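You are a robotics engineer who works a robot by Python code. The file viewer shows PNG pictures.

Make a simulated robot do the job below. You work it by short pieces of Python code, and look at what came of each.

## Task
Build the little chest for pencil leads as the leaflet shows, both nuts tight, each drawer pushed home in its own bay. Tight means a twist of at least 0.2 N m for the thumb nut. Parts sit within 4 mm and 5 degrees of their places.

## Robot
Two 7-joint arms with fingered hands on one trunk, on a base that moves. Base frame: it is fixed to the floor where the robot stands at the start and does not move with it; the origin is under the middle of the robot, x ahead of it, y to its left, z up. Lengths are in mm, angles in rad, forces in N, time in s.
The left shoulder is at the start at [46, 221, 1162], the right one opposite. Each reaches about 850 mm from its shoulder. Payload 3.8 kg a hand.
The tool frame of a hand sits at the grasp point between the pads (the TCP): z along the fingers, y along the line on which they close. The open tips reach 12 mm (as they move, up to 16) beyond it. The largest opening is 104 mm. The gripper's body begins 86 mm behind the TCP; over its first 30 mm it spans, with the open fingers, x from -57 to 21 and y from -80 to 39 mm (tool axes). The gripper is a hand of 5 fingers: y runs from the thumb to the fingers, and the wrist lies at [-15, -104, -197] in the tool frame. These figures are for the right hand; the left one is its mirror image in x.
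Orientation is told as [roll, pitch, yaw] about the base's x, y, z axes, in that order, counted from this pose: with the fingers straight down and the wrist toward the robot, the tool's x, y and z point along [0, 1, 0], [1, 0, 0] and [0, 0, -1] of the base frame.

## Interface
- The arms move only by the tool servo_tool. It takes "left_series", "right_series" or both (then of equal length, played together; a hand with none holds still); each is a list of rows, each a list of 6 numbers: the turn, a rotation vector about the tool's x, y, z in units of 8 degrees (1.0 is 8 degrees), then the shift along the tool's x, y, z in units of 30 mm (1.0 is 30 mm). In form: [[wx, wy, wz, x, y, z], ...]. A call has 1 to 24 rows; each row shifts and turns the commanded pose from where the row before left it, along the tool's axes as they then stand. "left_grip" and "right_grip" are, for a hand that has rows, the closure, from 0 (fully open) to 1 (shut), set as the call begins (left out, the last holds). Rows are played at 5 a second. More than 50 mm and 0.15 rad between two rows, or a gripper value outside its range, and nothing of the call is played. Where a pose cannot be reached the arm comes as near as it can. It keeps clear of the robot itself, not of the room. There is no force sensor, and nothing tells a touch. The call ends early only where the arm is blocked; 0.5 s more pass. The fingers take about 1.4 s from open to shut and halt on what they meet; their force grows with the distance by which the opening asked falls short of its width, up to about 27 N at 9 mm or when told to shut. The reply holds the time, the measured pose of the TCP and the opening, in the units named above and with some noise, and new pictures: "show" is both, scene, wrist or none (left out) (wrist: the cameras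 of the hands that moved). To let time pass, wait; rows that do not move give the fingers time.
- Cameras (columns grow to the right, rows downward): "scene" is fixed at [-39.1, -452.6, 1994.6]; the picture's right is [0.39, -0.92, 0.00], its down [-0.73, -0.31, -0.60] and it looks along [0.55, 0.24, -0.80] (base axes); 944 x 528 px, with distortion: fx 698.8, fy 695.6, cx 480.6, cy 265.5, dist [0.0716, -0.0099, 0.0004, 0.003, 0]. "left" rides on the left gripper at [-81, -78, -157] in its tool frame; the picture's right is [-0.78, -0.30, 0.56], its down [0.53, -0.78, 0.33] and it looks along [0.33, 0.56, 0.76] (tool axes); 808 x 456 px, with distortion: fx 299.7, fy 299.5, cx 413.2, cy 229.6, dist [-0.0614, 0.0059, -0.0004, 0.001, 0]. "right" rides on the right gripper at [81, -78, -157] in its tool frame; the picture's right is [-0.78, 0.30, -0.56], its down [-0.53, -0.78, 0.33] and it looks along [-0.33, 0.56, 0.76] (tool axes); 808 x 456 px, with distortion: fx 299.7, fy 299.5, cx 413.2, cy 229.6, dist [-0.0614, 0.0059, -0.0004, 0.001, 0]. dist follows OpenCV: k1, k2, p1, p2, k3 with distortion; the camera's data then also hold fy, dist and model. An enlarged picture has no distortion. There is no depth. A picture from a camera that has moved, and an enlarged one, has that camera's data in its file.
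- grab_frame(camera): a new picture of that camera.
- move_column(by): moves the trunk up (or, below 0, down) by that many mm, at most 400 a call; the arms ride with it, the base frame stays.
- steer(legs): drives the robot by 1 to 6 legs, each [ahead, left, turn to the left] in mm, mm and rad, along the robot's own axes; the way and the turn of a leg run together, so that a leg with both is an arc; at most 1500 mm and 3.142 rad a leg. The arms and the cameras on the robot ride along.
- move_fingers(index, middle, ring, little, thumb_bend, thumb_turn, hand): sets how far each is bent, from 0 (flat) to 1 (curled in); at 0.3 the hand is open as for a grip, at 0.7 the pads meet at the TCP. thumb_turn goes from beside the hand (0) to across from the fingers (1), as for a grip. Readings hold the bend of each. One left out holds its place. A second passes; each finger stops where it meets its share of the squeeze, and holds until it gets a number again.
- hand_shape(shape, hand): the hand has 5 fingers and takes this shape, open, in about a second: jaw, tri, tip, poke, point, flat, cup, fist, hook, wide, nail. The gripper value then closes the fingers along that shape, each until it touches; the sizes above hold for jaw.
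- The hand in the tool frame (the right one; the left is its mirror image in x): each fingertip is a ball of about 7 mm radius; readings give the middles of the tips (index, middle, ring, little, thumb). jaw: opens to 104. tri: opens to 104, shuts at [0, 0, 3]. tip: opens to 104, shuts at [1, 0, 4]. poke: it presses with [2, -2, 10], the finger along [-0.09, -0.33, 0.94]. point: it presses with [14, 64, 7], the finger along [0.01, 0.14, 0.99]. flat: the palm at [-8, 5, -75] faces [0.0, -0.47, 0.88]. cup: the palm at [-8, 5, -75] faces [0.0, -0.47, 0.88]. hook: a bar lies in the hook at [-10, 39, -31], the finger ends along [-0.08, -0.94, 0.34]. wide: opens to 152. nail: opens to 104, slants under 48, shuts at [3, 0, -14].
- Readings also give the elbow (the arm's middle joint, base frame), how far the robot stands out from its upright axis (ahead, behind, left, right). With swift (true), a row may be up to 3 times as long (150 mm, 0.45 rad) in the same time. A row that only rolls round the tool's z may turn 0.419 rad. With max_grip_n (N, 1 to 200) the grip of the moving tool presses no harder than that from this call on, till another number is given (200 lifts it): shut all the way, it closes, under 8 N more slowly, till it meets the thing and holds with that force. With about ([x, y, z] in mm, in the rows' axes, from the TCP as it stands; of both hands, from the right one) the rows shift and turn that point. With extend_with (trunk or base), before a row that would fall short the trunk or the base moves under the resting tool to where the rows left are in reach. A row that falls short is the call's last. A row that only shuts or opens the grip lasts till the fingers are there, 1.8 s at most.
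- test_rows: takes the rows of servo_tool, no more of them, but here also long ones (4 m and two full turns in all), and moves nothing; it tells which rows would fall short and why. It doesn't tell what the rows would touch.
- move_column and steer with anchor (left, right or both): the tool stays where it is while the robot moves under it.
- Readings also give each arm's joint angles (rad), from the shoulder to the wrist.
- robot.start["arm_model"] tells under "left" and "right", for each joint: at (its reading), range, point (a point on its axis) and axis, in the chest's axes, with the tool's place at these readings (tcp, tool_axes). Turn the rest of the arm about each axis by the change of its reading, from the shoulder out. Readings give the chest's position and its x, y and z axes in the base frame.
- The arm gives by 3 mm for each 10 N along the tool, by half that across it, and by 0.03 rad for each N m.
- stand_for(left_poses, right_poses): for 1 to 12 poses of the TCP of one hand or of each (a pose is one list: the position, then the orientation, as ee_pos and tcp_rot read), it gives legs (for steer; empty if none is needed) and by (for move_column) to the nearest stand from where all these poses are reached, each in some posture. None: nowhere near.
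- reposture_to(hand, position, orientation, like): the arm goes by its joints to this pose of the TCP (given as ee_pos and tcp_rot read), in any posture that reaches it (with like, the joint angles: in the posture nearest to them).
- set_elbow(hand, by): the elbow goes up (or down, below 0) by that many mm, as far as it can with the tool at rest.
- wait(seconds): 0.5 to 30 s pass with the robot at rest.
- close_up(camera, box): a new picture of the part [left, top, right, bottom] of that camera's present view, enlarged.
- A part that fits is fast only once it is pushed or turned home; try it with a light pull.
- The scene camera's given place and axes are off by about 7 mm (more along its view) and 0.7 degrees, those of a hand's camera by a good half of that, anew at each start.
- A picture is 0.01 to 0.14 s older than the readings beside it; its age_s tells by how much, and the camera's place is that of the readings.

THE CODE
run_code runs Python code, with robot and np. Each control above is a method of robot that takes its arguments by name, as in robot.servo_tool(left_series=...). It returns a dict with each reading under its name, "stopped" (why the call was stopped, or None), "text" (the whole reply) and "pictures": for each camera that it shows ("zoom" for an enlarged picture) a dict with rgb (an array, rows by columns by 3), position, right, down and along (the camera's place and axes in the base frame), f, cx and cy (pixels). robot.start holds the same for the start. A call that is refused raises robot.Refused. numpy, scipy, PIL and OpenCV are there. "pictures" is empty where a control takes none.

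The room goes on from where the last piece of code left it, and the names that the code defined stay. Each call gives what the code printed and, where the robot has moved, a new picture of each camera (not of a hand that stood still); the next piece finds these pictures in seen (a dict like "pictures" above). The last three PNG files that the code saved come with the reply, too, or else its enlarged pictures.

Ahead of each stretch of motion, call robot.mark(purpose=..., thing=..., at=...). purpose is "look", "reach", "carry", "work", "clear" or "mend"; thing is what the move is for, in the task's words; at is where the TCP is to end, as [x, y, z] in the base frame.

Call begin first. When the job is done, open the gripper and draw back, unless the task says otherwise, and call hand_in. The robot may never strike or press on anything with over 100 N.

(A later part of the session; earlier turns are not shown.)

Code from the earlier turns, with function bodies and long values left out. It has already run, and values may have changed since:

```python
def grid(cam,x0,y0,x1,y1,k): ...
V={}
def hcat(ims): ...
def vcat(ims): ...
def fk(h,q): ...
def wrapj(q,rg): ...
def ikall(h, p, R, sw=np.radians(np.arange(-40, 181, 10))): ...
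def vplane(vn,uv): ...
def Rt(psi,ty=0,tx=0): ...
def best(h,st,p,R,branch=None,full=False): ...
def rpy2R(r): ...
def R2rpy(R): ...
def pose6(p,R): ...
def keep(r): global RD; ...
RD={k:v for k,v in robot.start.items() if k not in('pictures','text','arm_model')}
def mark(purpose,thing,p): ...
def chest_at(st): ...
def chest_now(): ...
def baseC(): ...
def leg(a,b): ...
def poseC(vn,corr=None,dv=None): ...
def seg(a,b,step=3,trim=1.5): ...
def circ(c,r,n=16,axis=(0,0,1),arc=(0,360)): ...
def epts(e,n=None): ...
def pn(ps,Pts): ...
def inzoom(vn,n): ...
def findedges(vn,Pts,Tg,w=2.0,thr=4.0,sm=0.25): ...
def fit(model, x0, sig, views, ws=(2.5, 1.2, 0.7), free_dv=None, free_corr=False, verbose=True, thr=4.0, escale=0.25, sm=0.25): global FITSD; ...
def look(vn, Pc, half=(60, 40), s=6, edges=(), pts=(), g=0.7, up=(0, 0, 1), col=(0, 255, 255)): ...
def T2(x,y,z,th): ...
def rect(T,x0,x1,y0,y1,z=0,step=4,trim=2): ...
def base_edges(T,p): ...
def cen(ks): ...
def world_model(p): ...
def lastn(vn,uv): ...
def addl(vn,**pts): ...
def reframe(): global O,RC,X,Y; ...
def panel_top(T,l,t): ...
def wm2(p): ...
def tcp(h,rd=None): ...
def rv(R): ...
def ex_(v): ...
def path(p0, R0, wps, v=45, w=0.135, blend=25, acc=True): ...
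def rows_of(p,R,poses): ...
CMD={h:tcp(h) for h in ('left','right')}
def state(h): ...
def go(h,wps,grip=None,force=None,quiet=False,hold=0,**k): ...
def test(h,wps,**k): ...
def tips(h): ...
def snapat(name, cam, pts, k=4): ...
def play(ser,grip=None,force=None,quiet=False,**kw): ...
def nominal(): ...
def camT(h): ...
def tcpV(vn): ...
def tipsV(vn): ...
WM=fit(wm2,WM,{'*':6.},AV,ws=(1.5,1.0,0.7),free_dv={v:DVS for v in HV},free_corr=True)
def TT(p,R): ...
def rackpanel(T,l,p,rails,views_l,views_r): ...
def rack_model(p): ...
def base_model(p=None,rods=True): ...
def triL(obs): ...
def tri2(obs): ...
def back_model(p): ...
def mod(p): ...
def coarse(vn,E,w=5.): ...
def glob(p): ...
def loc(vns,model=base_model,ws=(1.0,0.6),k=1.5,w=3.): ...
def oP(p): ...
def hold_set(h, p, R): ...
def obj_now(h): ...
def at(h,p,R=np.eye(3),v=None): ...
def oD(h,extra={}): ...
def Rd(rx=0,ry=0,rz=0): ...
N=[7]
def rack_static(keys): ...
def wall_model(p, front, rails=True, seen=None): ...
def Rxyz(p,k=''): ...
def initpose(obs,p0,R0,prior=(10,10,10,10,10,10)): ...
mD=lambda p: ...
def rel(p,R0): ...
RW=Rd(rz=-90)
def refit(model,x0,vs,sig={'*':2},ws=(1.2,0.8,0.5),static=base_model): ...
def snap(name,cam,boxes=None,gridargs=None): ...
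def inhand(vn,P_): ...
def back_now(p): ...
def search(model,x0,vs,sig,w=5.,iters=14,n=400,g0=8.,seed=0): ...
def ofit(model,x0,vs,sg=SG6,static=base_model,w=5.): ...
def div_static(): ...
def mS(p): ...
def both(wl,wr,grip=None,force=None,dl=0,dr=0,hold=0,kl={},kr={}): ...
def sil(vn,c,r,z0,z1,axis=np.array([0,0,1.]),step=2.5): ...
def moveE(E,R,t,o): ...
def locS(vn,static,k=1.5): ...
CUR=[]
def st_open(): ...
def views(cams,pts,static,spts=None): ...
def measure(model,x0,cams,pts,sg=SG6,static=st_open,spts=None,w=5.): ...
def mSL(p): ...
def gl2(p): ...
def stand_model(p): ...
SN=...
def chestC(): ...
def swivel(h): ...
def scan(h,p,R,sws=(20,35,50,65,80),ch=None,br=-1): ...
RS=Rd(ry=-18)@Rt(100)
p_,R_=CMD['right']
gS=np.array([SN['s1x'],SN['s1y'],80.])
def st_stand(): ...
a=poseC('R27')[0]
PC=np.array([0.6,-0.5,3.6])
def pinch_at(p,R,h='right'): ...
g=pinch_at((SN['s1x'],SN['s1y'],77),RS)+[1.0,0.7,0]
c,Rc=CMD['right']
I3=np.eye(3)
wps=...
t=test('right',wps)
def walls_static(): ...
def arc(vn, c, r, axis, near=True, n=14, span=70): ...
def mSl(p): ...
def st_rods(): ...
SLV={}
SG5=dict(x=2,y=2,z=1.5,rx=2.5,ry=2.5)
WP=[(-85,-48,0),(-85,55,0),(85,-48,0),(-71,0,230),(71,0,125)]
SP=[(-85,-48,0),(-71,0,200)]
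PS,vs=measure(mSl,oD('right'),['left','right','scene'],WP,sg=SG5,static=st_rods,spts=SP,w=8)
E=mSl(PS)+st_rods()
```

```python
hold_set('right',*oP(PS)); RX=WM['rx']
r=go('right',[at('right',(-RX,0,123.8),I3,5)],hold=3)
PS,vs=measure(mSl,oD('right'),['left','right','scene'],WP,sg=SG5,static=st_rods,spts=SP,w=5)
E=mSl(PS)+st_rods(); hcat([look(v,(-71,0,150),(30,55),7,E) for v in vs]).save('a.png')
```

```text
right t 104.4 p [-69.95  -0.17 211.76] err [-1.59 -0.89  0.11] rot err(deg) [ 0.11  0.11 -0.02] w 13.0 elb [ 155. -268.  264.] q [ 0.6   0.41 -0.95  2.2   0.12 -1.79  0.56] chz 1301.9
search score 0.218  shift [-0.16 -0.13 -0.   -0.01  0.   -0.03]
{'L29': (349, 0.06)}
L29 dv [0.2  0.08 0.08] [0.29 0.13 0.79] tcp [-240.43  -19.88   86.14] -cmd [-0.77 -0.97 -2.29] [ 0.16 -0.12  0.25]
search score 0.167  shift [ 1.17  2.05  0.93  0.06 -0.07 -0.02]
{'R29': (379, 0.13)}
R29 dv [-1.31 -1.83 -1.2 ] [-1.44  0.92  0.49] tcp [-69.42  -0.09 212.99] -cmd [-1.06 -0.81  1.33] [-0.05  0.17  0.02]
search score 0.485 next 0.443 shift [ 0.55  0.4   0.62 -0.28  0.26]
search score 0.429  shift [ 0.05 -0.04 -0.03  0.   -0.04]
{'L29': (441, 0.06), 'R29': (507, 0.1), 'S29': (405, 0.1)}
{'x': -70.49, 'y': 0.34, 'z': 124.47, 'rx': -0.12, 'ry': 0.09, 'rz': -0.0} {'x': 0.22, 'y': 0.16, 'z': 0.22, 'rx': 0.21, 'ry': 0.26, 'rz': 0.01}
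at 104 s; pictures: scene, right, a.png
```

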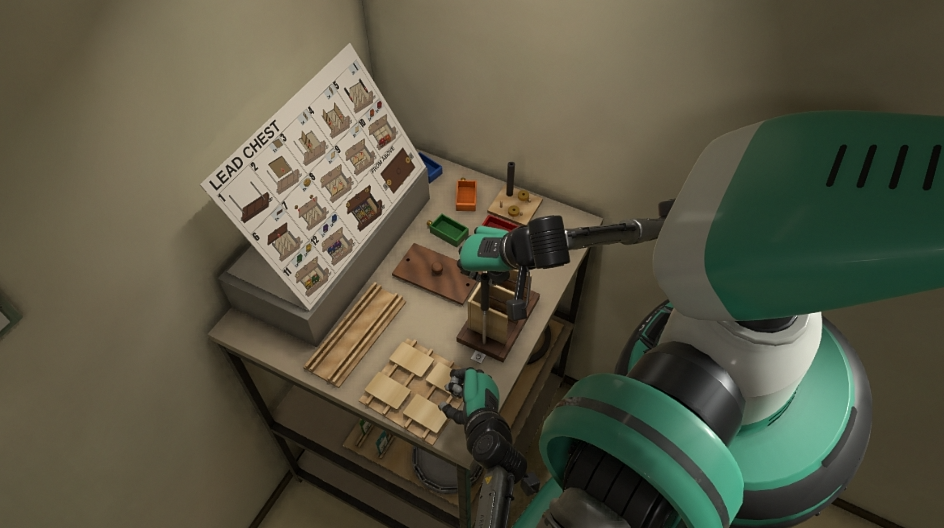

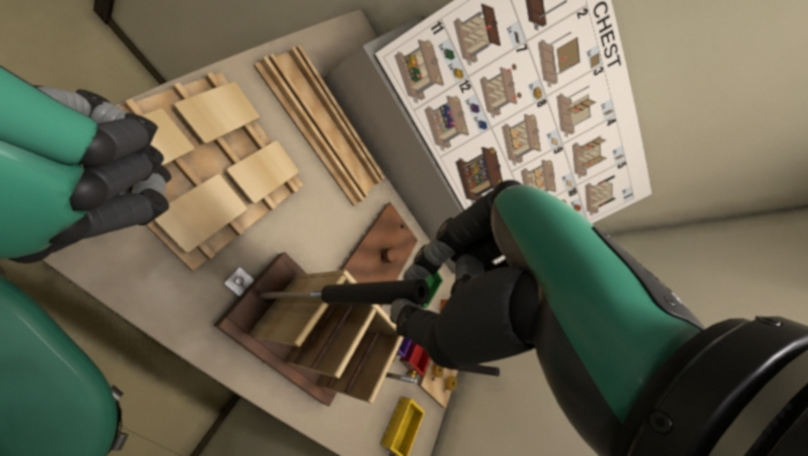

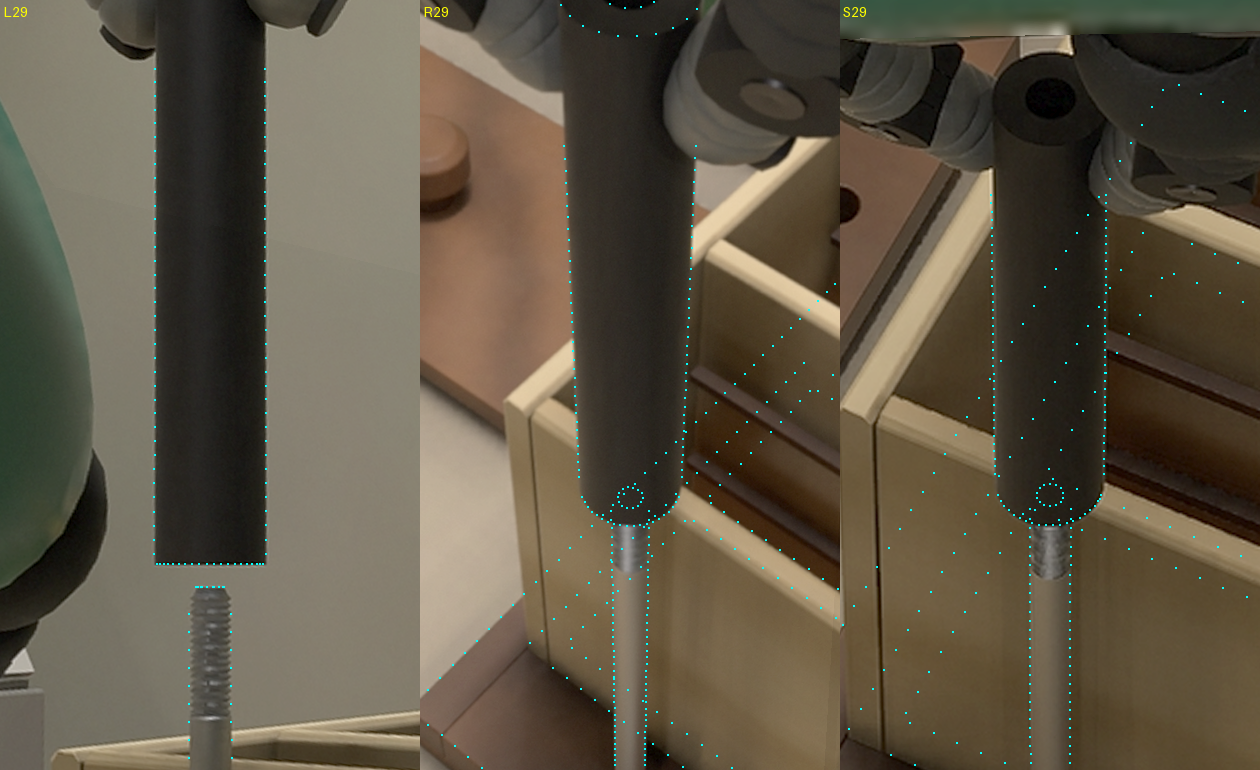

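```python
hold_set('right',*oP(PS))
mark('work','sleeve',at('right',(-RX,0,0))[0])
r=go('right',[at('right',(-RX,0,122.5),I3,2),at('right',(-RX,0,114),I3,3)],blend=0,hold=1)
PS,vs=measure(mSl,oD('right'),['left','right'],WP,sg={**SG5,'z':3},static=st_rods,w=8)
if PS['z']<117.5:
    wps=[at('right',(-RX,0,12),I3,18),at('right',(-RX,0,0.3),I3,6)]
    t=test('right',wps,blend=0)
    if 'every row' in t['text']:
        r=go('right',wps,blend=0,hold=1)
        vs=views(['left'],[(-85,-48,0),(-85,55,0),(85,-48,0),(-71,0,130),(71,0,125)],st_rods)
look(vs[0],(-71,0,70),(60,80),5,mSl(oD('right'))).save('a.png')
```

```text
right t 105.5 p [-70.34  -0.3  201.26] err [-1.39 -0.5   0.07] rot err(deg) [-0.01  0.2  -0.02] w 13.0 elb [ 157. -276.  262.] q [ 0.58  0.42 -0.97  2.19  0.1  -1.77  0.56] chz 1301.9
search score 0.206  shift [-0.24 -0.33 -0.28  0.03 -0.02 -0.02]
{'L30': (343, 0.06)}
L30 dv [0.33 0.11 0.09] [0.3  0.17 0.68] tcp [-240.27  -19.95   86.16] -cmd [-0.61 -1.05 -2.27] [ 0.16 -0.12  0.25]
search score 0.171  shift [ 1.33  1.84 -0.46  0.04 -0.04  0.04]
{'R30': (377, 0.1)}
R30 dv [-1.65 -1.69  0.87] [-1.04  0.57 -0.72] tcp [-70.35  -1.32 202.74] -cmd [-1.41 -1.52  1.55] [-0.13  0.26  0.02]
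search score 0.541 next 0.477 shift [ 0.09 -0.69  0.82  0.16 -0.41]
search score 0.449  shift [ 0.04  0.09 -0.04  0.02 -0.03]
{'L30': (436, 0.06), 'R30': (503, 0.1)}
{'x': -70.91, 'y': -0.68, 'z': 114.84, 'rx': 0.19, 'ry': -0.43, 'rz': 0.0} {'x': 0.31, 'y': 0.25, 'z': 0.27, 'rx': 0.22, 'ry': 0.26, 'rz': 0.01}
8 rows: every row is in reach
right t 107.5 p [-69.38   1.58  89.26] err [-0.43  1.38  1.77] rot err(deg) [-0.03  0.32  0.04] w 13.0 elb [ 160. -312.  245.] q [ 0.45  0.47 -1.08  2.01 -0.04 -1.47  0.67] chz 1301.7
search score 0.163  shift [ 0.04 -0.37  0.1  -0.05 -0.    0.  ]
{'L31': (299, 0.1)}
L31 dv [-0.11  0.46  0.11] [ 0.18  0.2  -0.05] tcp [-240.6   -19.79   86.28] -cmd [-0.93 -0.89 -2.15] [ 0.16 -0.11  0.2 ]
at 108 s; pictures: scene, right, a.png
```

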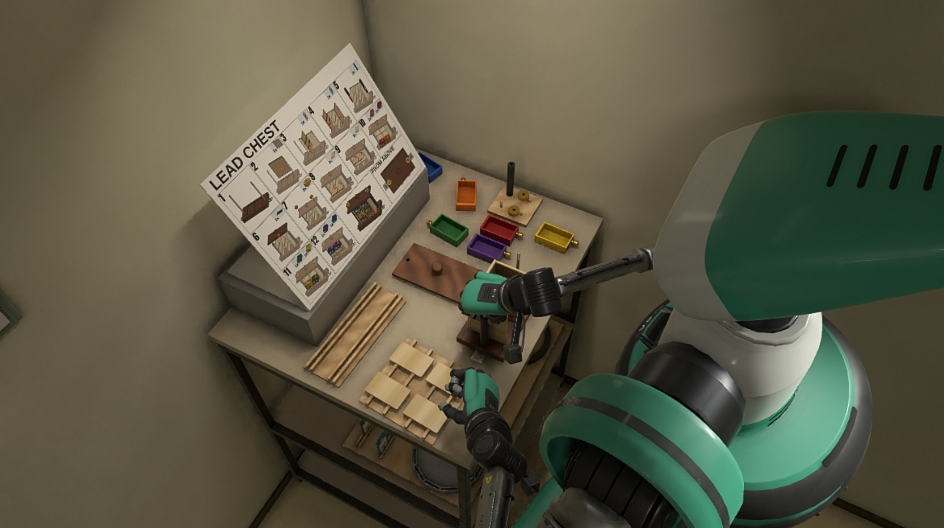

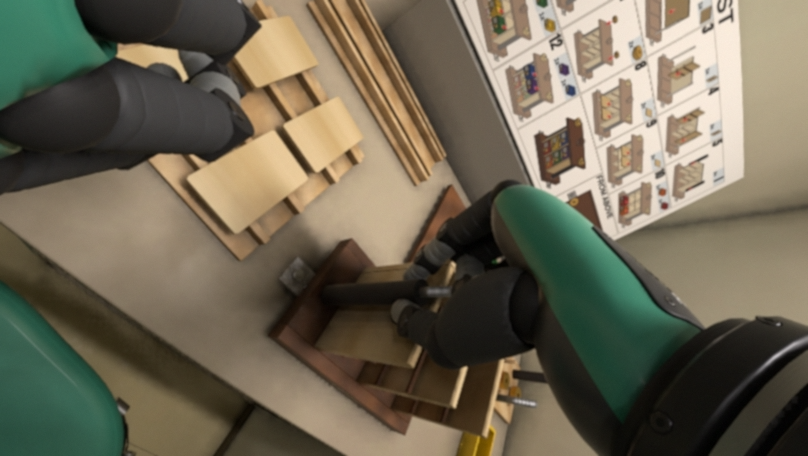

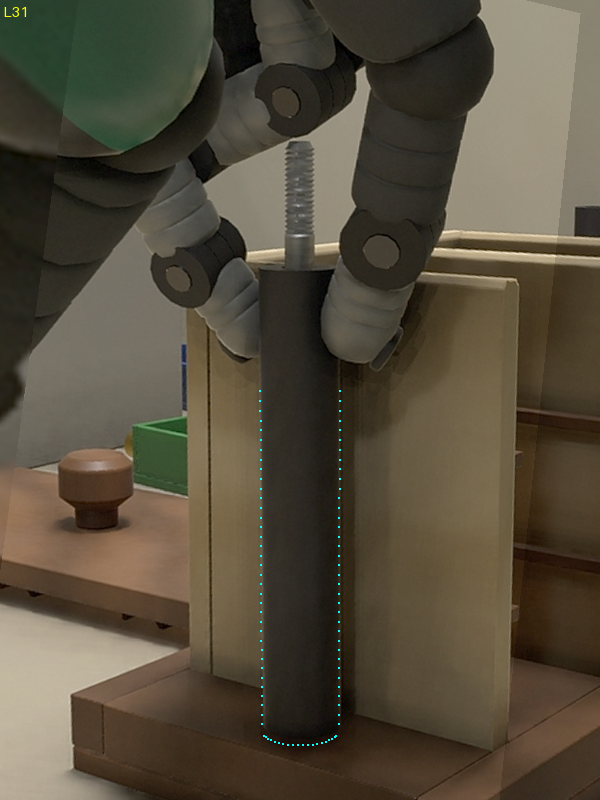

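```python
p_,R_=CMD['right']
mark('clear','sleeve',p_+[0,0,62])
r=go('right',[(None,None)],grip=0.72,quiet=True)
g=pinch_at((SN['s2x'],SN['s2y'],77),RS)+[1.0,0.7,0]
mark('reach','sleeve',g)
wps=[(p_+[0,0,65],R_,25),((120,70,160),RS),(g+[-12,0,48],RS,35),(g+[0,0,26],RS,15)]
t=test('right',wps)
r=go('right',wps,hold=2); print(tips('right'))
def st_stand():
    E=stand_model(SN)[2:]
    for vn in CUR: E+=sil(vn,(SN['s2x'],SN['s2y'],0),7.95,0,84)
    return E
vs=views(['right'],[(300,130,87),(320,130,87),(310,130,130),(245,85,0),(325,85,0)],st_stand)
a=poseC(vs[0])[0]
snapat('Sx','scene',[(300,130,87),(355,130,200),(355,130,80),(250,100,200)],6)
hcat([look(vs[0],(300,120,70),(65,60),5,st_stand()+[circ(x,7,40,axis=x-a) for x in tipsV(vs[0])[[0,1,2,3,4]]]),look('Sx',(310,130,130),(80,75),4)]).save('a.png')
```

```text
16 rows: every row is in reach
right t 112.8 p [309.13 131.04 107.06] err [-0.56  0.22  0.48] rot err(deg) [0.22 0.31 0.31] w 30.6 elb [ 247. -298.  328.] q [ 0.69  0.77 -0.64  1.24  0.79 -0.91 -0.25] chz 1304.0
[[ -0.2  22.7   4. ]
 [ -9.   -4.  -46.2]
 [-25.   -7.6 -56.5]
 [-36.1  -7.8 -62.4]
 [ -0.9 -22.3   3.2]]
search score 0.450  shift [ 0.03  0.73 -0.1  -0.03 -0.03 -0.01]
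{'R32': (176, 0.1)}
R32 dv [-0.13 -0.57  0.1 ] [0.1  0.29 0.03] tcp [308.67 130.54 106.28] -cmd [-1.01 -0.27 -0.3 ] [0.13 0.27 0.26]
at 113 s; pictures: scene, right, a.png
```

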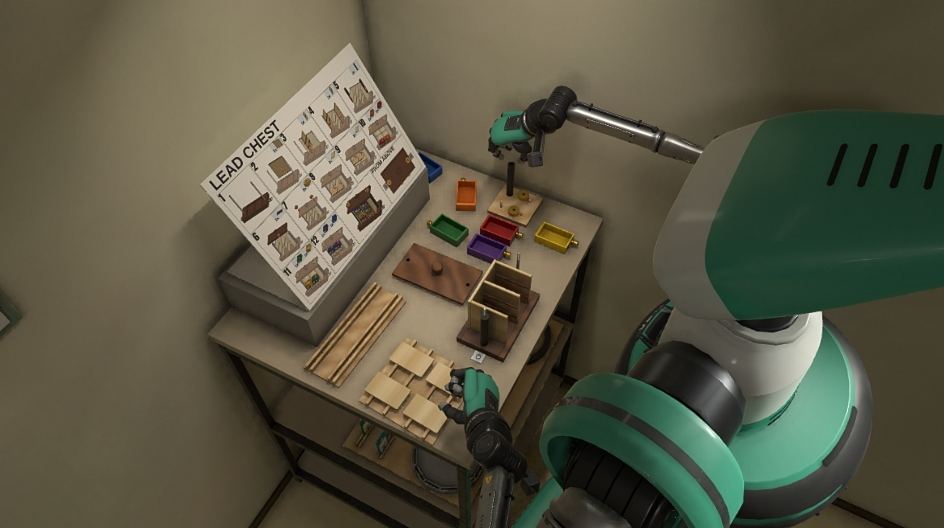

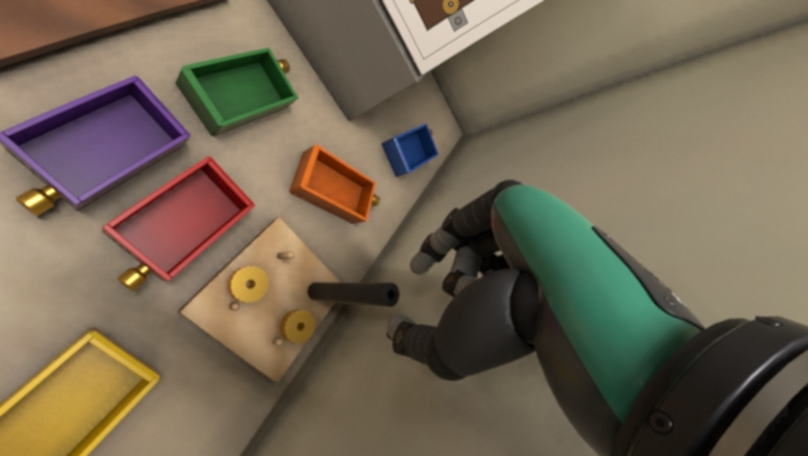

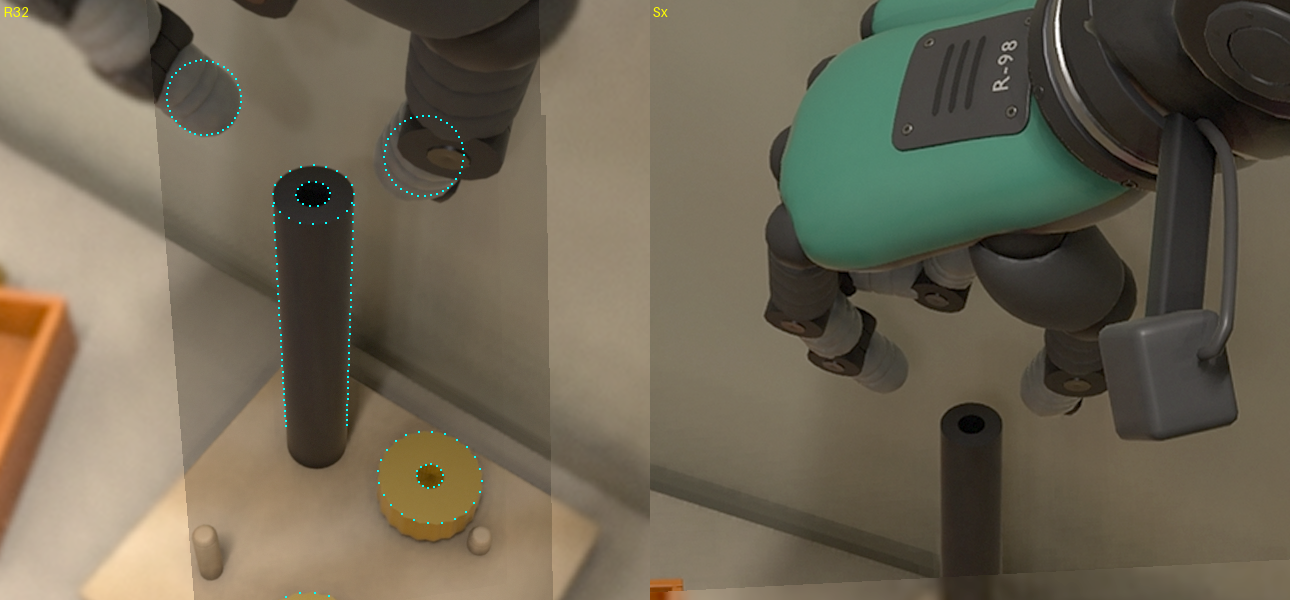

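```python
V[vs[0]]['z']+=grid('right',160,40,450,230,4)
g=g+[0,-0.4,0]
r=go('right',[(g,RS,10)],quiet=True)
r=go('right',[(None,None)],grip=1,force=12); print(tips('right'))
c,Rc=CMD['right']
mark('carry','sleeve',at('right',(RX,0,0))[0])
wps=[(c+[0,0,20],Rc,8),(c+[-30,0,110],Rc,35),at('right',(RX+10,5,140),I3,35),at('right',(RX,0,128),I3,10)]
t=test('right',wps)
if 'every row' in t['text']:
    r=go('right',wps,blend=15,hold=3); print(tips('right'))
    SLV={-1:97}
    WP=[(-85,-48,0),(-85,55,0),(85,-48,0),(71,0,230),(-71,0,125)]; SP=[(85,-48,0),(71,0,230)]
    PS,vs=measure(mSl,oD('right'),['left','right','scene'],WP,sg=SG5,static=st_rods,spts=SP,w=8)
    E=mSl(PS)+st_rods(); hcat([look(v,(71,0,160),(35,75),5.5,E) for v in vs]).save('a.png')
```

```text
right t 115.5 p [309.18 130.34  79.46] err [-0.51 -0.08 -1.12] rot err(deg) [0.22 0.31 0.31] w 10.8 elb [ 243. -296.  321.] q [ 0.67  0.74 -0.65  1.19  0.77 -0.85 -0.27] chz 1304.0
[[  1.3  11.3   4.1]
 [ -9.   -4.1 -53.4]
 [-24.4  -7.1 -61.4]
 [-36.6  -7.8 -67.2]
 [  1.1 -13.3   2.9]]
16 rows: every row is in reach
right t 119.3 p [ 72.28  -0.67 213.96] err [-0.65 -0.87 -1.23] rot err(deg) [-0.12  0.13  0.15] w 10.0 elb [ 265. -341.  323.] q [ 0.53  0.9  -0.72  2.29  0.45 -1.49  0.5 ] chz 1304.2
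[[  1.3  11.3   4.1]
 [ -8.9  -1.4 -58.7]
 [-25.   -4.  -65.8]
 [-37.3  -6.6 -71.6]
 [  2.  -13.7   2.9]]
search score 0.195  shift [-0.21  0.07 -0.44  0.01 -0.04 -0.07]
{'L33': (268, 0.09)}
L33 dv [0.2  0.2  0.31] [0.01 0.48 0.46] tcp [-240.28  -19.89   86.3 ] -cmd [-0.61 -0.98 -2.13] [ 0.14 -0.1   0.23]
search score 0.183  shift [ 0.68  1.18 -0.48  0.06 -0.03 -0.  ]
{'R33': (340, 0.11)}
R33 dv [-1.   -1.06  0.31] [-1.16 -0.33 -0.4 ] tcp [ 71.48  -1.06 214.49] -cmd [-1.45 -1.26 -0.7 ] [-0.14  0.09  0.18]
search score 0.553 next 0.504 shift [ 0.19  1.33 -1.63  1.11  0.06]
search score 0.451  shift [-0.07 -0.01  0.03 -0.02 -0.01]
{'L33': (358, 0.06), 'R33': (456, 0.11), 'S33': (208, 0.06)}
{'x': 71.11, 'y': 1.29, 'z': 126.34, 'rx': 1.09, 'ry': 0.01, 'rz': -0.0} {'x': 0.22, 'y': 0.13, 'z': 0.21, 'rx': 0.17, 'ry': 0.24, 'rz': 0.01}
at 119 s; pictures: scene, right, a.png
```

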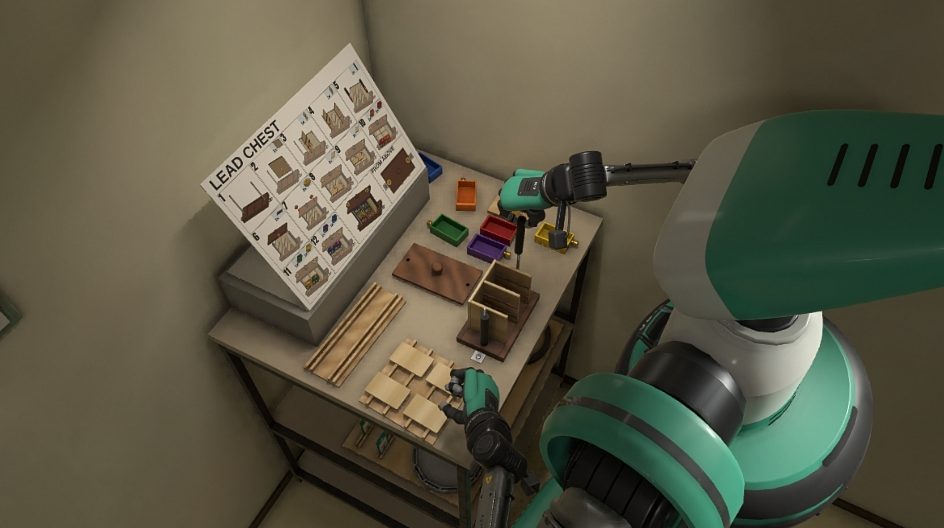

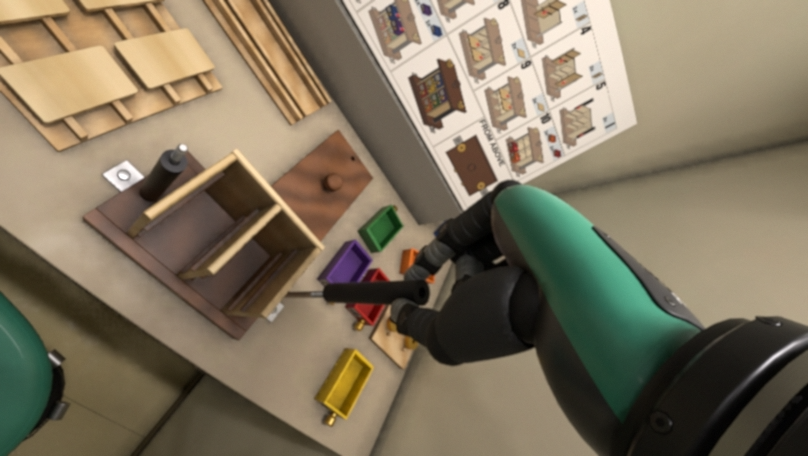

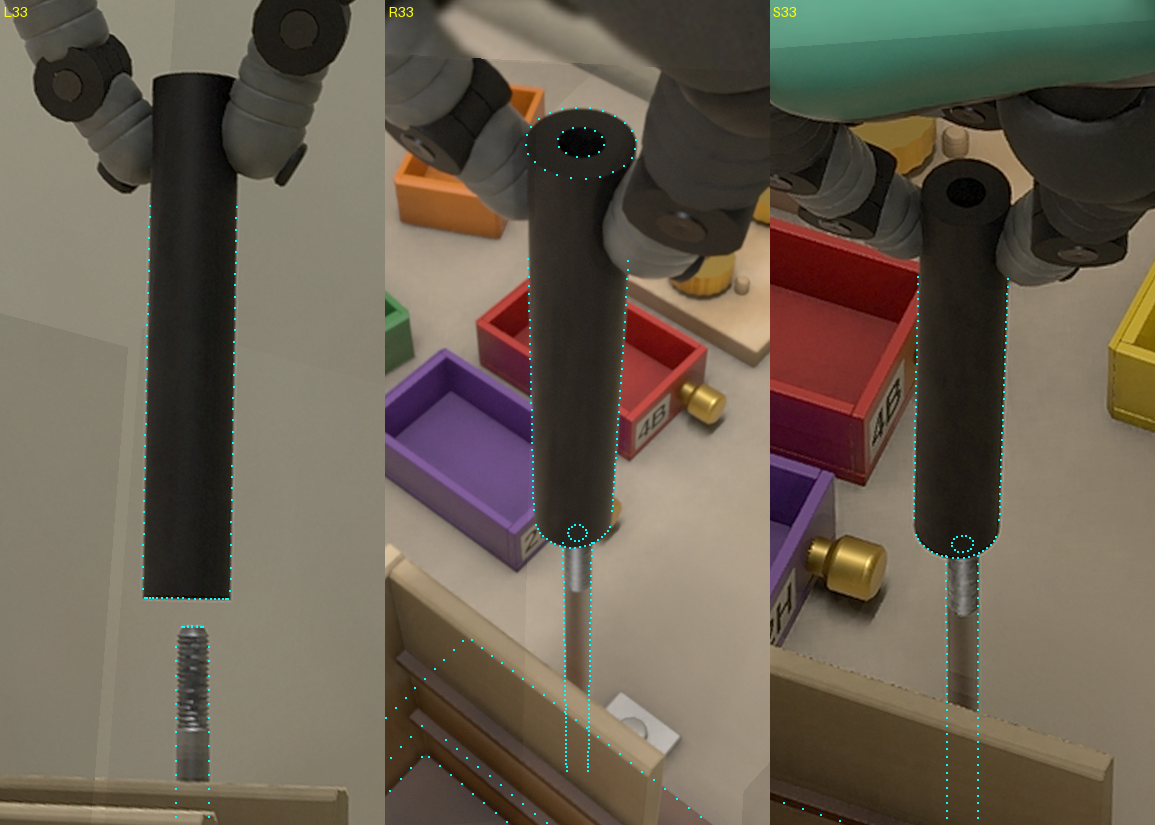

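```python
print(RD['stands out'],swivel('right'))
hold_set('right',*oP(PS))
mark('work','sleeve',at('right',(RX,0,0))[0])
r=go('right',[at('right',(RX,0,123.3),I3,2),at('right',(RX,0,122),I3,1.5),at('right',(RX,0,114),I3,3)],blend=0,hold=1)
PS,vs=measure(mSl,oD('right'),['left','right'],WP,sg={**SG5,'z':3},static=st_rods,w=8)
if PS['z']<117.5:
    wps=[at('right',(RX,0,12),I3,18),at('right',(RX,0,1.0),I3,6)]
    t=test('right',wps,blend=0)
    if 'every row' in t['text']:
        r=go('right',wps,blend=0,hold=1); print(RD['stands out'],swivel('right'))
        vs=views(['left'],[(-85,-48,0),(-85,55,0),(85,-48,0),(-71,0,130),(71,0,145),(-10,250,-10)],st_rods)
hcat([look(vs[0],(0,0,70),(80,80),5,mSl(oD('right'))),look(vs[0],(10,165,-8),(55,30),9)]).save('a.png')
```

```text
[465.0, 355.0, 536.0, 512.0] 59.99999999999999
right t 120.9 p [ 72.54   1.25 202.96] err [-0.21  0.65  0.11] rot err(deg) [0.03 0.21 0.21] w 10.1 elb [ 261. -344.  319.] q [ 0.51  0.89 -0.74  2.27  0.44 -1.47  0.5 ] chz 1304.2
search score 0.174  shift [-0.2  -0.07 -0.31 -0.02 -0.04 -0.05]
{'L34': (261, 0.09)}
L34 dv [0.11 0.38 0.2 ] [0.22 0.45 0.07] tcp [-240.31  -19.73   86.23] -cmd [-0.65 -0.83 -2.2 ] [ 0.16 -0.1   0.21]
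search score 0.173  shift [-0.19  1.25 -0.65 -0.02 -0.08  0.09]
{'R34': (313, 0.14)}
R34 dv [-0.12 -1.24  1.18] [ 0.07  0.37 -1.22] tcp [ 71.93  -0.23 202.59] -cmd [-0.81 -0.83 -0.27] [-0.02  0.12  0.17]
search score 0.554 next 0.479 shift [0.53 0.53 0.52 0.13 0.04]
search score 0.449  shift [ 0.02 -0.04  0.04  0.01 -0.02]
{'L34': (352, 0.06), 'R34': (448, 0.11)}
{'x': 71.55, 'y': 0.61, 'z': 114.53, 'rx': 0.19, 'ry': -0.01, 'rz': -0.0} {'x': 0.3, 'y': 0.21, 'z': 0.25, 'rx': 0.19, 'ry': 0.24, 'rz': 0.01}
8 rows: every row is in reach
right t 123.0 p [72.39  1.84 90.06] err [-0.35  1.24  0.21] rot err(deg) [0.03 0.21 0.21] w 10.6 elb [ 244. -368.  297.] q [ 0.35  0.85 -0.85  2.09  0.21 -1.21  0.55] chz 1304.2
[466.0, 355.0, 536.0, 502.0] 59.99999999999999
search score 0.180  shift [-0.18 -0.   -0.63  0.03 -0.07 -0.06]
{'L35': (275, 0.11)}
L35 dv [0.12 0.25 0.19] [0.34 0.39 0.26] tcp [-240.31  -19.85   86.24] -cmd [-0.64 -0.95 -2.19] [ 0.16 -0.11  0.22]
at 123 s; pictures: scene, right, a.png
```

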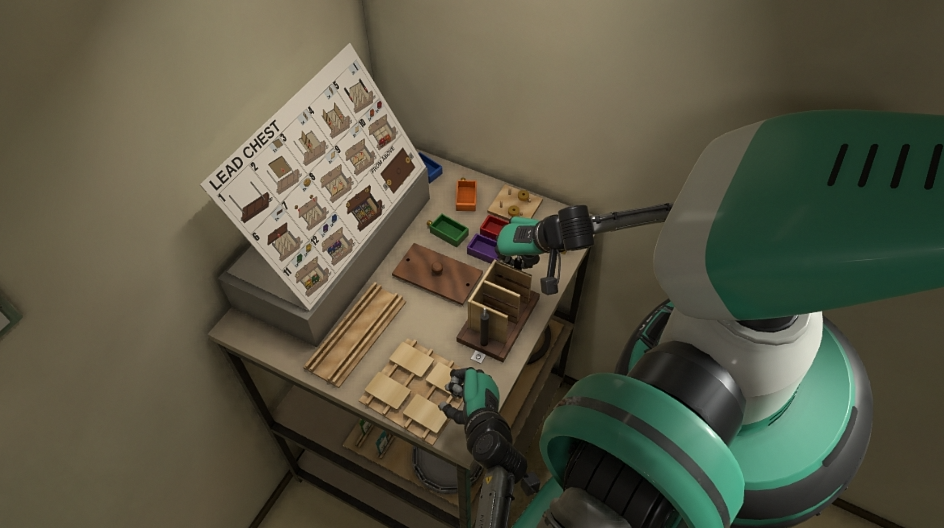

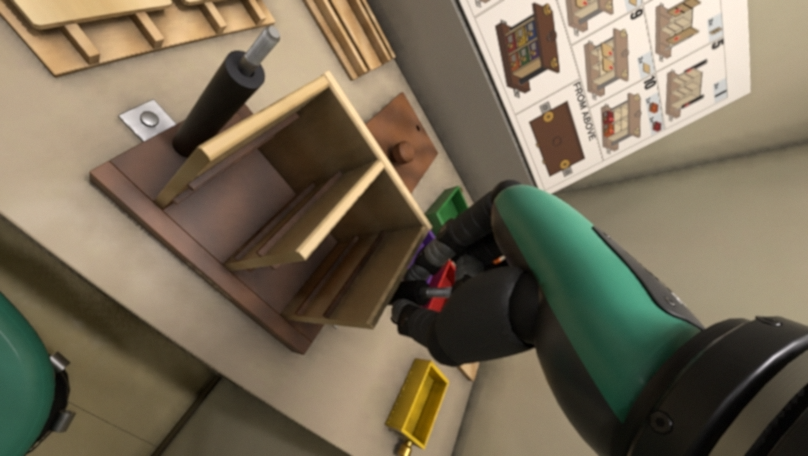

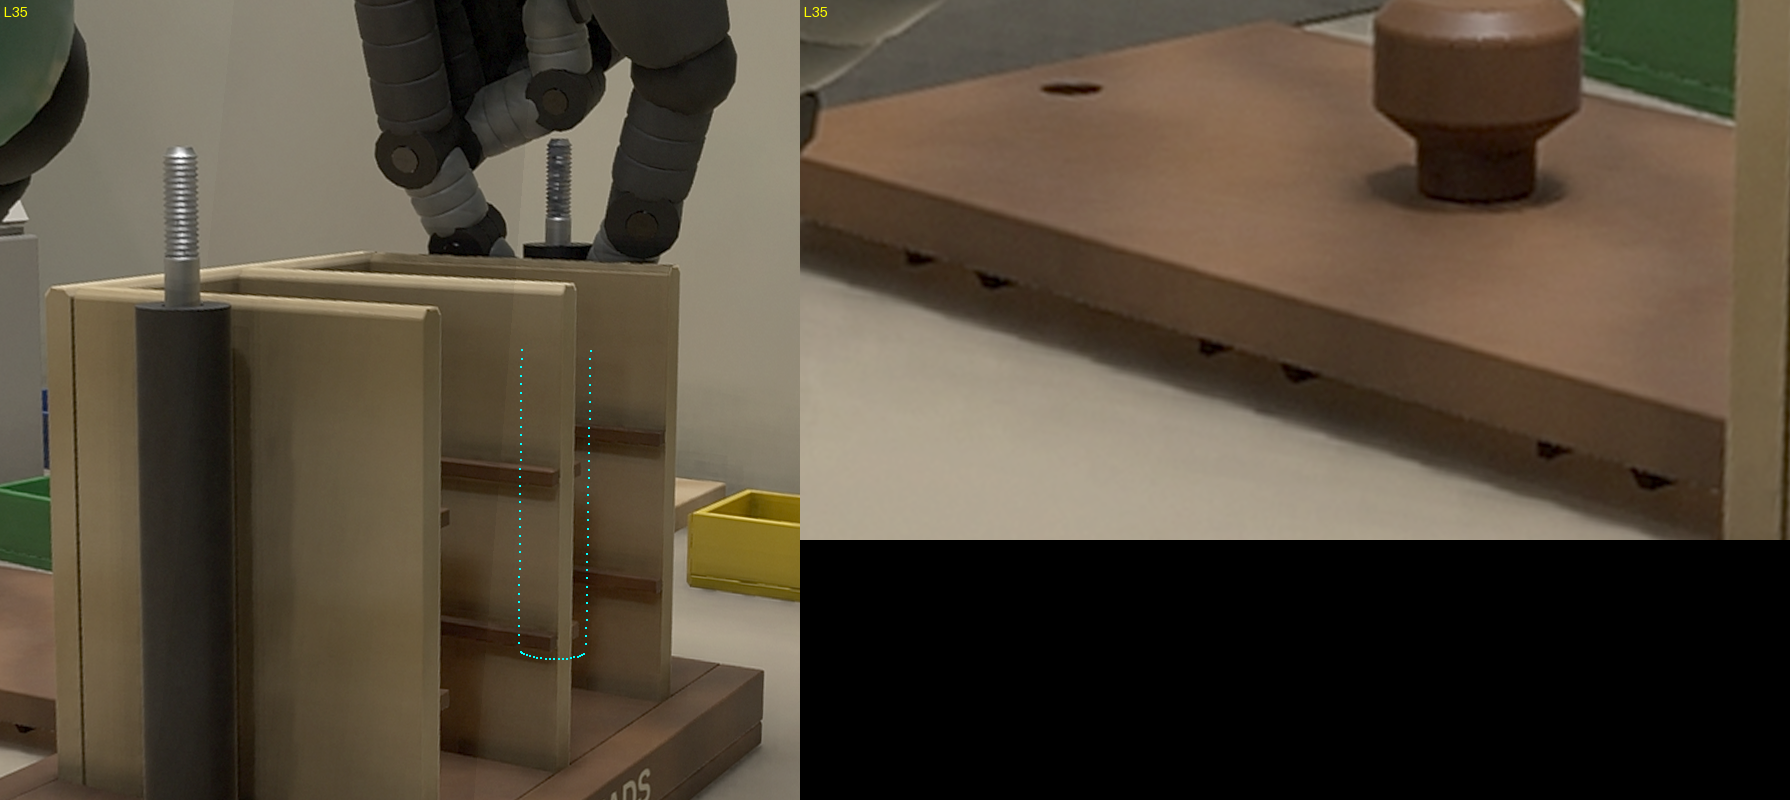

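```python
def walls_model(p):
    E=[]
    for k,x in (('l',-51.95),('m',0),('r',51.95)):
        T=TT((x+p[k+'x'],p[k+'y'],-10.8),Rd(ry=p[k+'ry'])@RW)
        for t in (-3,3): E+=[(seg(T(36.95,t,12),T(36.95,t,104.9),2),None)]
        E+=[(seg(T(-30,-3,104.9),T(36,-3,104.9),3),None)]
    return E
vs=views(['right'],[(-85,-48,0),(-85,55,0),(85,-48,0),(-71,0,125),(55,40,95),(38,165,10)],st_rods)+['L35']
WL=refit(walls_model,{k+q:0. for k in 'lmr' for q in ('x','y','ry')},vs,{'*':1.},(1.5,1,0.6),st_rods)
def knob_model(p):
    c=np.array([p['x'],p['y'],0]); E=[]
    for vn in ('L35','L0','S0','R4','L3'):
        E+=sil(vn,c,p['r'],p['z0']+1,p['z1']-1,step=1)
    E+=[arc('L35',c+[0,0,p['z0']],p['r'],(0,0,1)),arc('L35',c+[0,0,p['z1']],p['r'],(0,0,1))]
    return E
KN=fit(knob_model,dict(x=WM['lx'],y=WM['ly'],r=10,z0=4,z1=14),{'*':2},['L35','L0','S0','R4','L3'],ws=(2,1,0.6)); print(KN,WM['lx'],WM['ly'],WM['lz'],WM['lt'])
hcat([look(vs[0],(0,0,60),(80,70),5,walls_model(WL)),look('L35',(38,165,5),(25,20),14,knob_model(KN))]).save('a.png')
```

```text
search score 0.150  shift [-0.23  1.34 -0.14  0.05 -0.05 -0.  ]
{'R36': (292, 0.1)}
R36 dv [ 0.05 -1.43  0.24] [-0.59  0.83  0.06] tcp [71.39 -0.46 90.12] -cmd [-1.35 -1.06  0.27] [0.   0.1  0.15]
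{'R36': (632, 0.06), 'L35': (563, 0.08)}
{'lx': -0.09, 'ly': -0.11, 'lry': -0.01, 'mx': -0.1, 'my': -0.31, 'mry': -0.05, 'rx': -0.47, 'ry': -0.14, 'rry': -0.19} {'lx': 0.17, 'ly': 0.15, 'lry': 0.13, 'mx': 0.31, 'my': 0.18, 'mry': 0.18, 'rx': 0.49, 'ry': 0.18, 'rry': 0.25}
{'L35': (44, 0.12), 'L0': (16, 0.08), 'S0': (16, 0.18), 'R4': (15, 0.2), 'L3': (16, 0.23)}
{'x': 38.46, 'y': 165.01, 'r': 11.6, 'z0': 4.97, 'z1': 16.43} 38.251241627023155 164.7766786107521 -3.99 0.48
at 123 s; pictures: a.png
```

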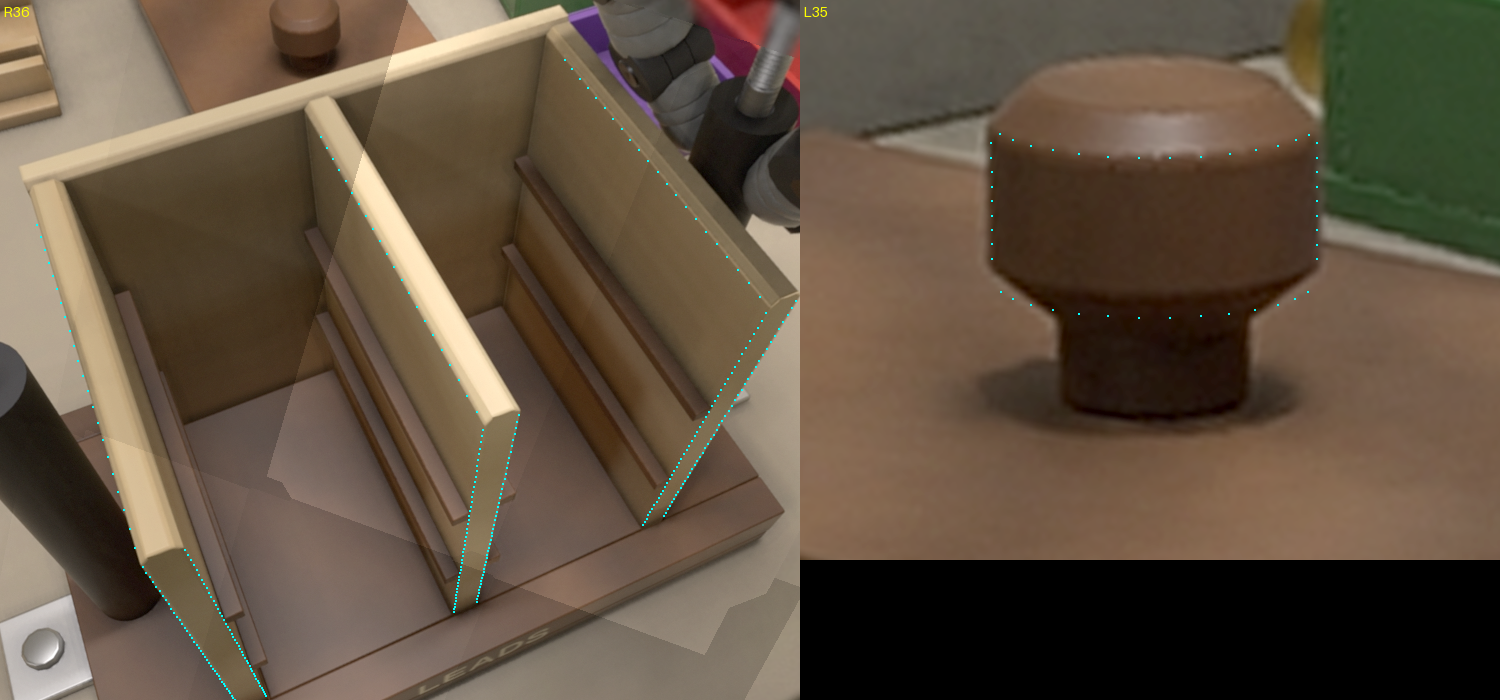

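```python
p_,R_=CMD['right']
mark('clear','sleeve',p_+[0,20,65])
r=go('right',[(None,None)],grip=0.72,quiet=True)
RLd=Rt(82,0,-2.3); gL=np.array([38.4,164.9,11.5])-RLd@[0,0.2,3.5]+[1.0,0.7,0]
r=go('right',[(p_+[0,0,62],R_,25),((50,130,150),Rt(88,-5,-2))],quiet=True)
mark('reach','lid',gL)
r=keep(robot.hand_shape(shape='tri',hand='right'))
wps=[(gL+[0,0,75],RLd,35),(gL+[0,0,24],RLd,20)]
t=test('right',wps)
r=go('right',wps,grip=0.62,hold=2); print(tips('right'))
def lid_edges(T,holes=True):
    E=rect(T,-45.8,45.8,-82.88,82.88,step=3)
    if holes: E+=[circ(T(0,sx*70.94),3.84,16,T(0,0,1)-T(0,0,0)) for sx in (-1,1)]
    return [(e,None) for e in E]
st_lid=lambda:lid_edges(T2(WM['lx'],WM['ly'],WM['lz'],WM['lt']))
vs=views(['right'],[(-8,82,-4),(-8,248,-4),(84,82,-4),(38,165,45)],st_lid)
a=poseC(vs[0])[0]
look(vs[0],(38,165,15),(75,60),5,st_lid()+[circ(x,7,40,axis=x-a) for x in tipsV(vs[0])[[0,1,4]]]).save('a.png')
```

```text
6 rows: every row is in reach
right t 129.5 p [ 39.82 165.37  38.56] err [ 0.47  0.11 -0.43] rot err(deg) [0.01 0.11 0.03] w 39.4 elb [ 145. -258.  264.] q [ 0.61  0.36 -0.8   1.31  0.25 -0.96  0.66] chz 1303.5
[[  7.8  25.8   4.2]
 [ -8.8  27.5   4.9]
 [-25.2  -6.4 -55.9]
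 [-36.7  -8.4 -61.1]
 [  0.  -28.    3.8]]
search score 0.349  shift [ 0.88  1.4   0.92  0.12 -0.01  0.03]
{'R37': (183, 0.06)}
R37 dv [-1.04 -1.56 -0.92] [-1.26  0.18 -0.19] tcp [ 39.02 165.29  38.56] -cmd [-0.33  0.02 -0.43] [-0.06  0.05  0.02]
at 130 s; pictures: scene, right, a.png
```

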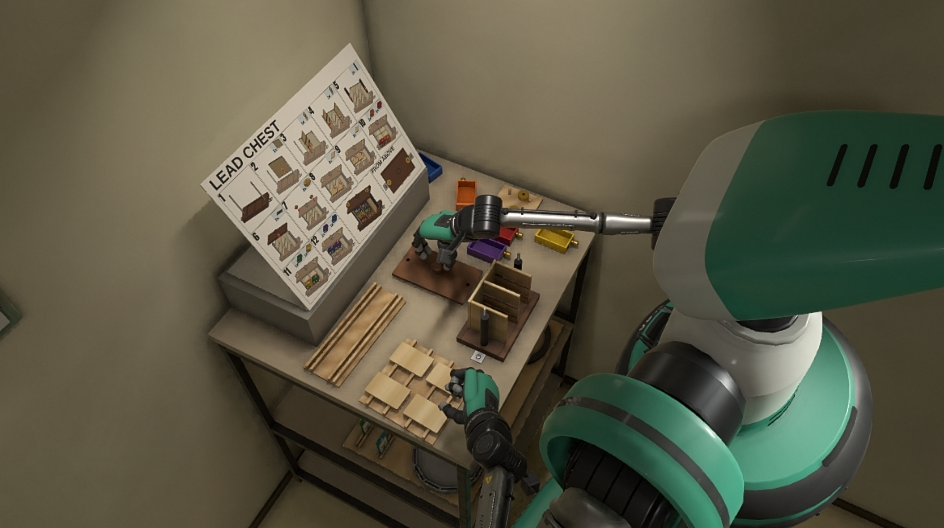

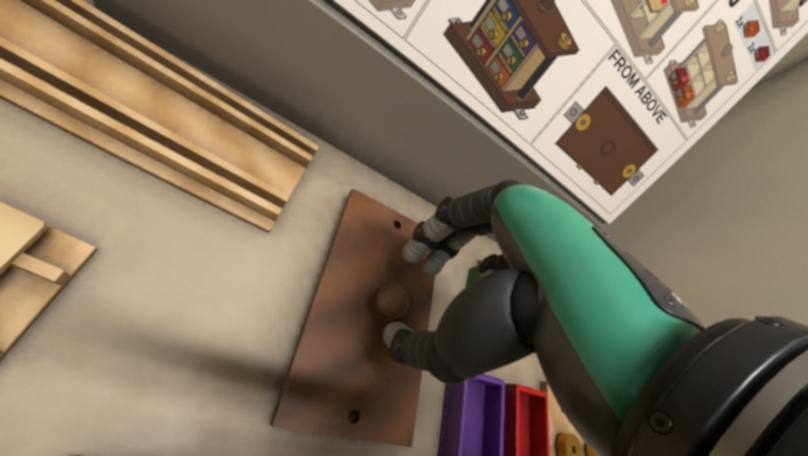

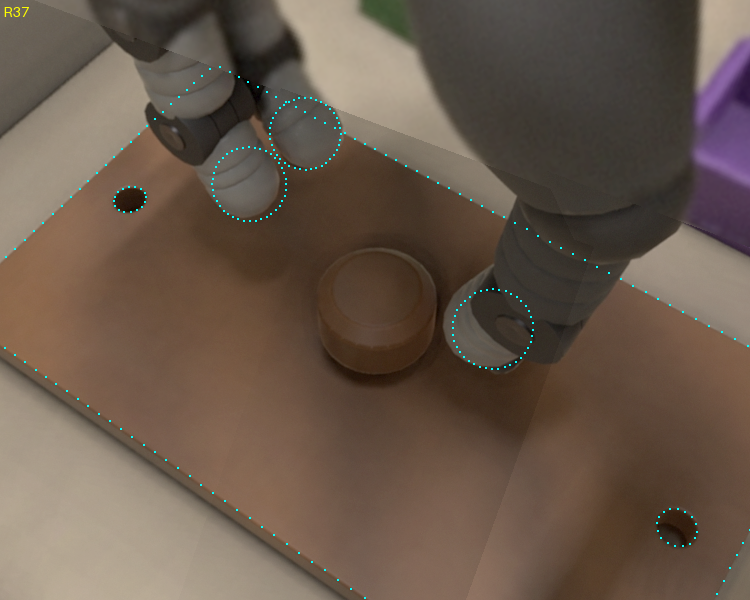

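```python
gL=gL+[-0.6,-0.6,0.3]
r=go('right',[(gL,RLd,10)],quiet=True)
r=go('right',[(None,None)],grip=1,force=16); print(tips('right'))
hold_set('right',(WM['lx'],WM['ly'],WM['lz']),Rd(rz=WM['lt']))
c,Rc=CMD['right']; R90=Rd(rz=90)
mark('carry','lid',at('right',(0,0,103),R90)[0])
wps=[(c+[0,0,12],Rc,8),at('right',(36,163,160),Rd(rz=15),32),at('right',(5,30,162),Rd(rz=82),30),at('right',(0,0,158),R90,20),at('right',(0,0,139),R90,10)]
t=test('right',wps)
if 'every row' in t['text']:
    r=go('right',wps,blend=15,hold=3); print(tips('right'))
def mLid(p):
    T=TT((p['x'],p['y'],p['z']),Rxyz(p)); th=p.get('th',8.); w,l=45.8,82.88; ax=T(0,0,1)-T(0,0,0)
    hi=[v for v in CUR if poseC(v)[0][2]>200]; lo=[v for v in CUR if v not in hi]
    E=[(e,hi) for e in rect(T,-w,w,-l,l,step=3)]+[(circ(T(0,sx*70.94),3.84,20,ax),hi) for sx in (-1,1)]
    for z in (0,-th): E+=[(seg(T(-w,-l,z),T(-w,l,z),3),lo),(seg(T(-w,l,z),T(w,l,z),3),lo)]
    for a,b in ((-w,-l),(-w,l),(w,l)): E.append((seg(T(a,b,0),T(a,b,-th),0.7,1),lo))
    return E
SLV={-1:97,1:97}
WP=[(-85,-48,0),(-85,55,0),(85,-48,0),(85,-48,140),(-85,48,140),(-85,-48,140),(85,48,140)]; SP=[(-85,-48,0),(-85,48,140),(85,-48,140),(85,48,140)]
PL,vs=measure(mLid,oD('right',{'th':8.}),['left','right','scene'],WP,sg=dict(x=2,y=2,z=1.5,rx=2,ry=2,rz=2.5,th=.4),static=st_rods,spts=SP,w=8); rel(PL,R90)
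E=mLid(PL)+st_rods(); vcat([look(vs[0],(0,0,125),(110,40),7,E),hcat([look(v,(0,0,125),(110,85),3.5,E) for v in vs[1:]])]).save('a.png')
```

```text
right t 132.0 p [ 39.99 164.48  14.86] err [ 1.23 -0.18 -0.43] rot err(deg) [0.01 0.11 0.03] w 16.4 elb [ 137. -257.  260.] q [ 0.6   0.34 -0.81  1.24  0.23 -0.9   0.66] chz 1303.5
[[  8.   13.7   3.8]
 [ -8.   12.9   3.7]
 [-25.2  -6.5 -57. ]
 [-36.2  -8.6 -64. ]
 [  0.4 -17.8   2.5]]
20 rows: every row is in reach
right t 137.0 p [  1.17   0.83 157.26] err [ 1.05  0.33 -1.02] rot err(deg) [-0.21  0.14 -0.11] w 13.6 elb [ 242. -303.  313.] q [ 0.64  0.76 -0.75  1.77  1.51 -1.33 -0.96] chz 1302.0
[[ 10.2  13.1   4. ]
 [ -8.6  11.9   4.1]
 [-25.4  -3.7 -64.7]
 [-37.3  -4.8 -71.5]
 [  0.6 -16.6   3.4]]
search score 0.221  shift [-0.02 -0.11 -0.55  0.01 -0.06 -0.02]
{'L38': (264, 0.09)}
L38 dv [0.12 0.14 0.2 ] [0.08 0.29 0.44] tcp [-240.36  -19.85   86.21] -cmd [-0.7  -0.95 -2.22] [ 0.15 -0.11  0.23]
search score 0.120  shift [-0.58 -0.23  0.66 -0.02  0.03  0.01]
{'R38': (165, 0.09)}
R38 dv [ 0.6   0.28 -0.45] [ 0.09 -0.53  0.41] tcp [  1.45  -0.05 157.96] -cmd [ 1.33 -0.55 -0.32] [-0.28  0.02 -0.11]
search score 0.405 next 0.325 shift [ 0.98 -0.68  0.76  0.15 -1.61  4.51 -0.11]
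search score 0.428  shift [ 0.05  0.12 -0.13 -0.07  0.1  -0.02 -0.05]
{'L38': (433, 0.07), 'R38': (338, 0.09), 'S38': (390, 0.06)}
{'x': 1.08, 'y': -0.56, 'z': 139.69, 'rx': 0.11, 'ry': -1.55, 'rz': 94.49, 'th': 7.86} {'x': 0.13, 'y': 0.09, 'z': 0.17, 'rx': 0.13, 'ry': 0.14, 'rz': 0.07, 'th': 0.12}
pos [  1.08  -0.56 139.69] rot off (deg, chest axes) [ 1.05 -0.91  4.49]
at 137 s; pictures: scene, right, a.png
```

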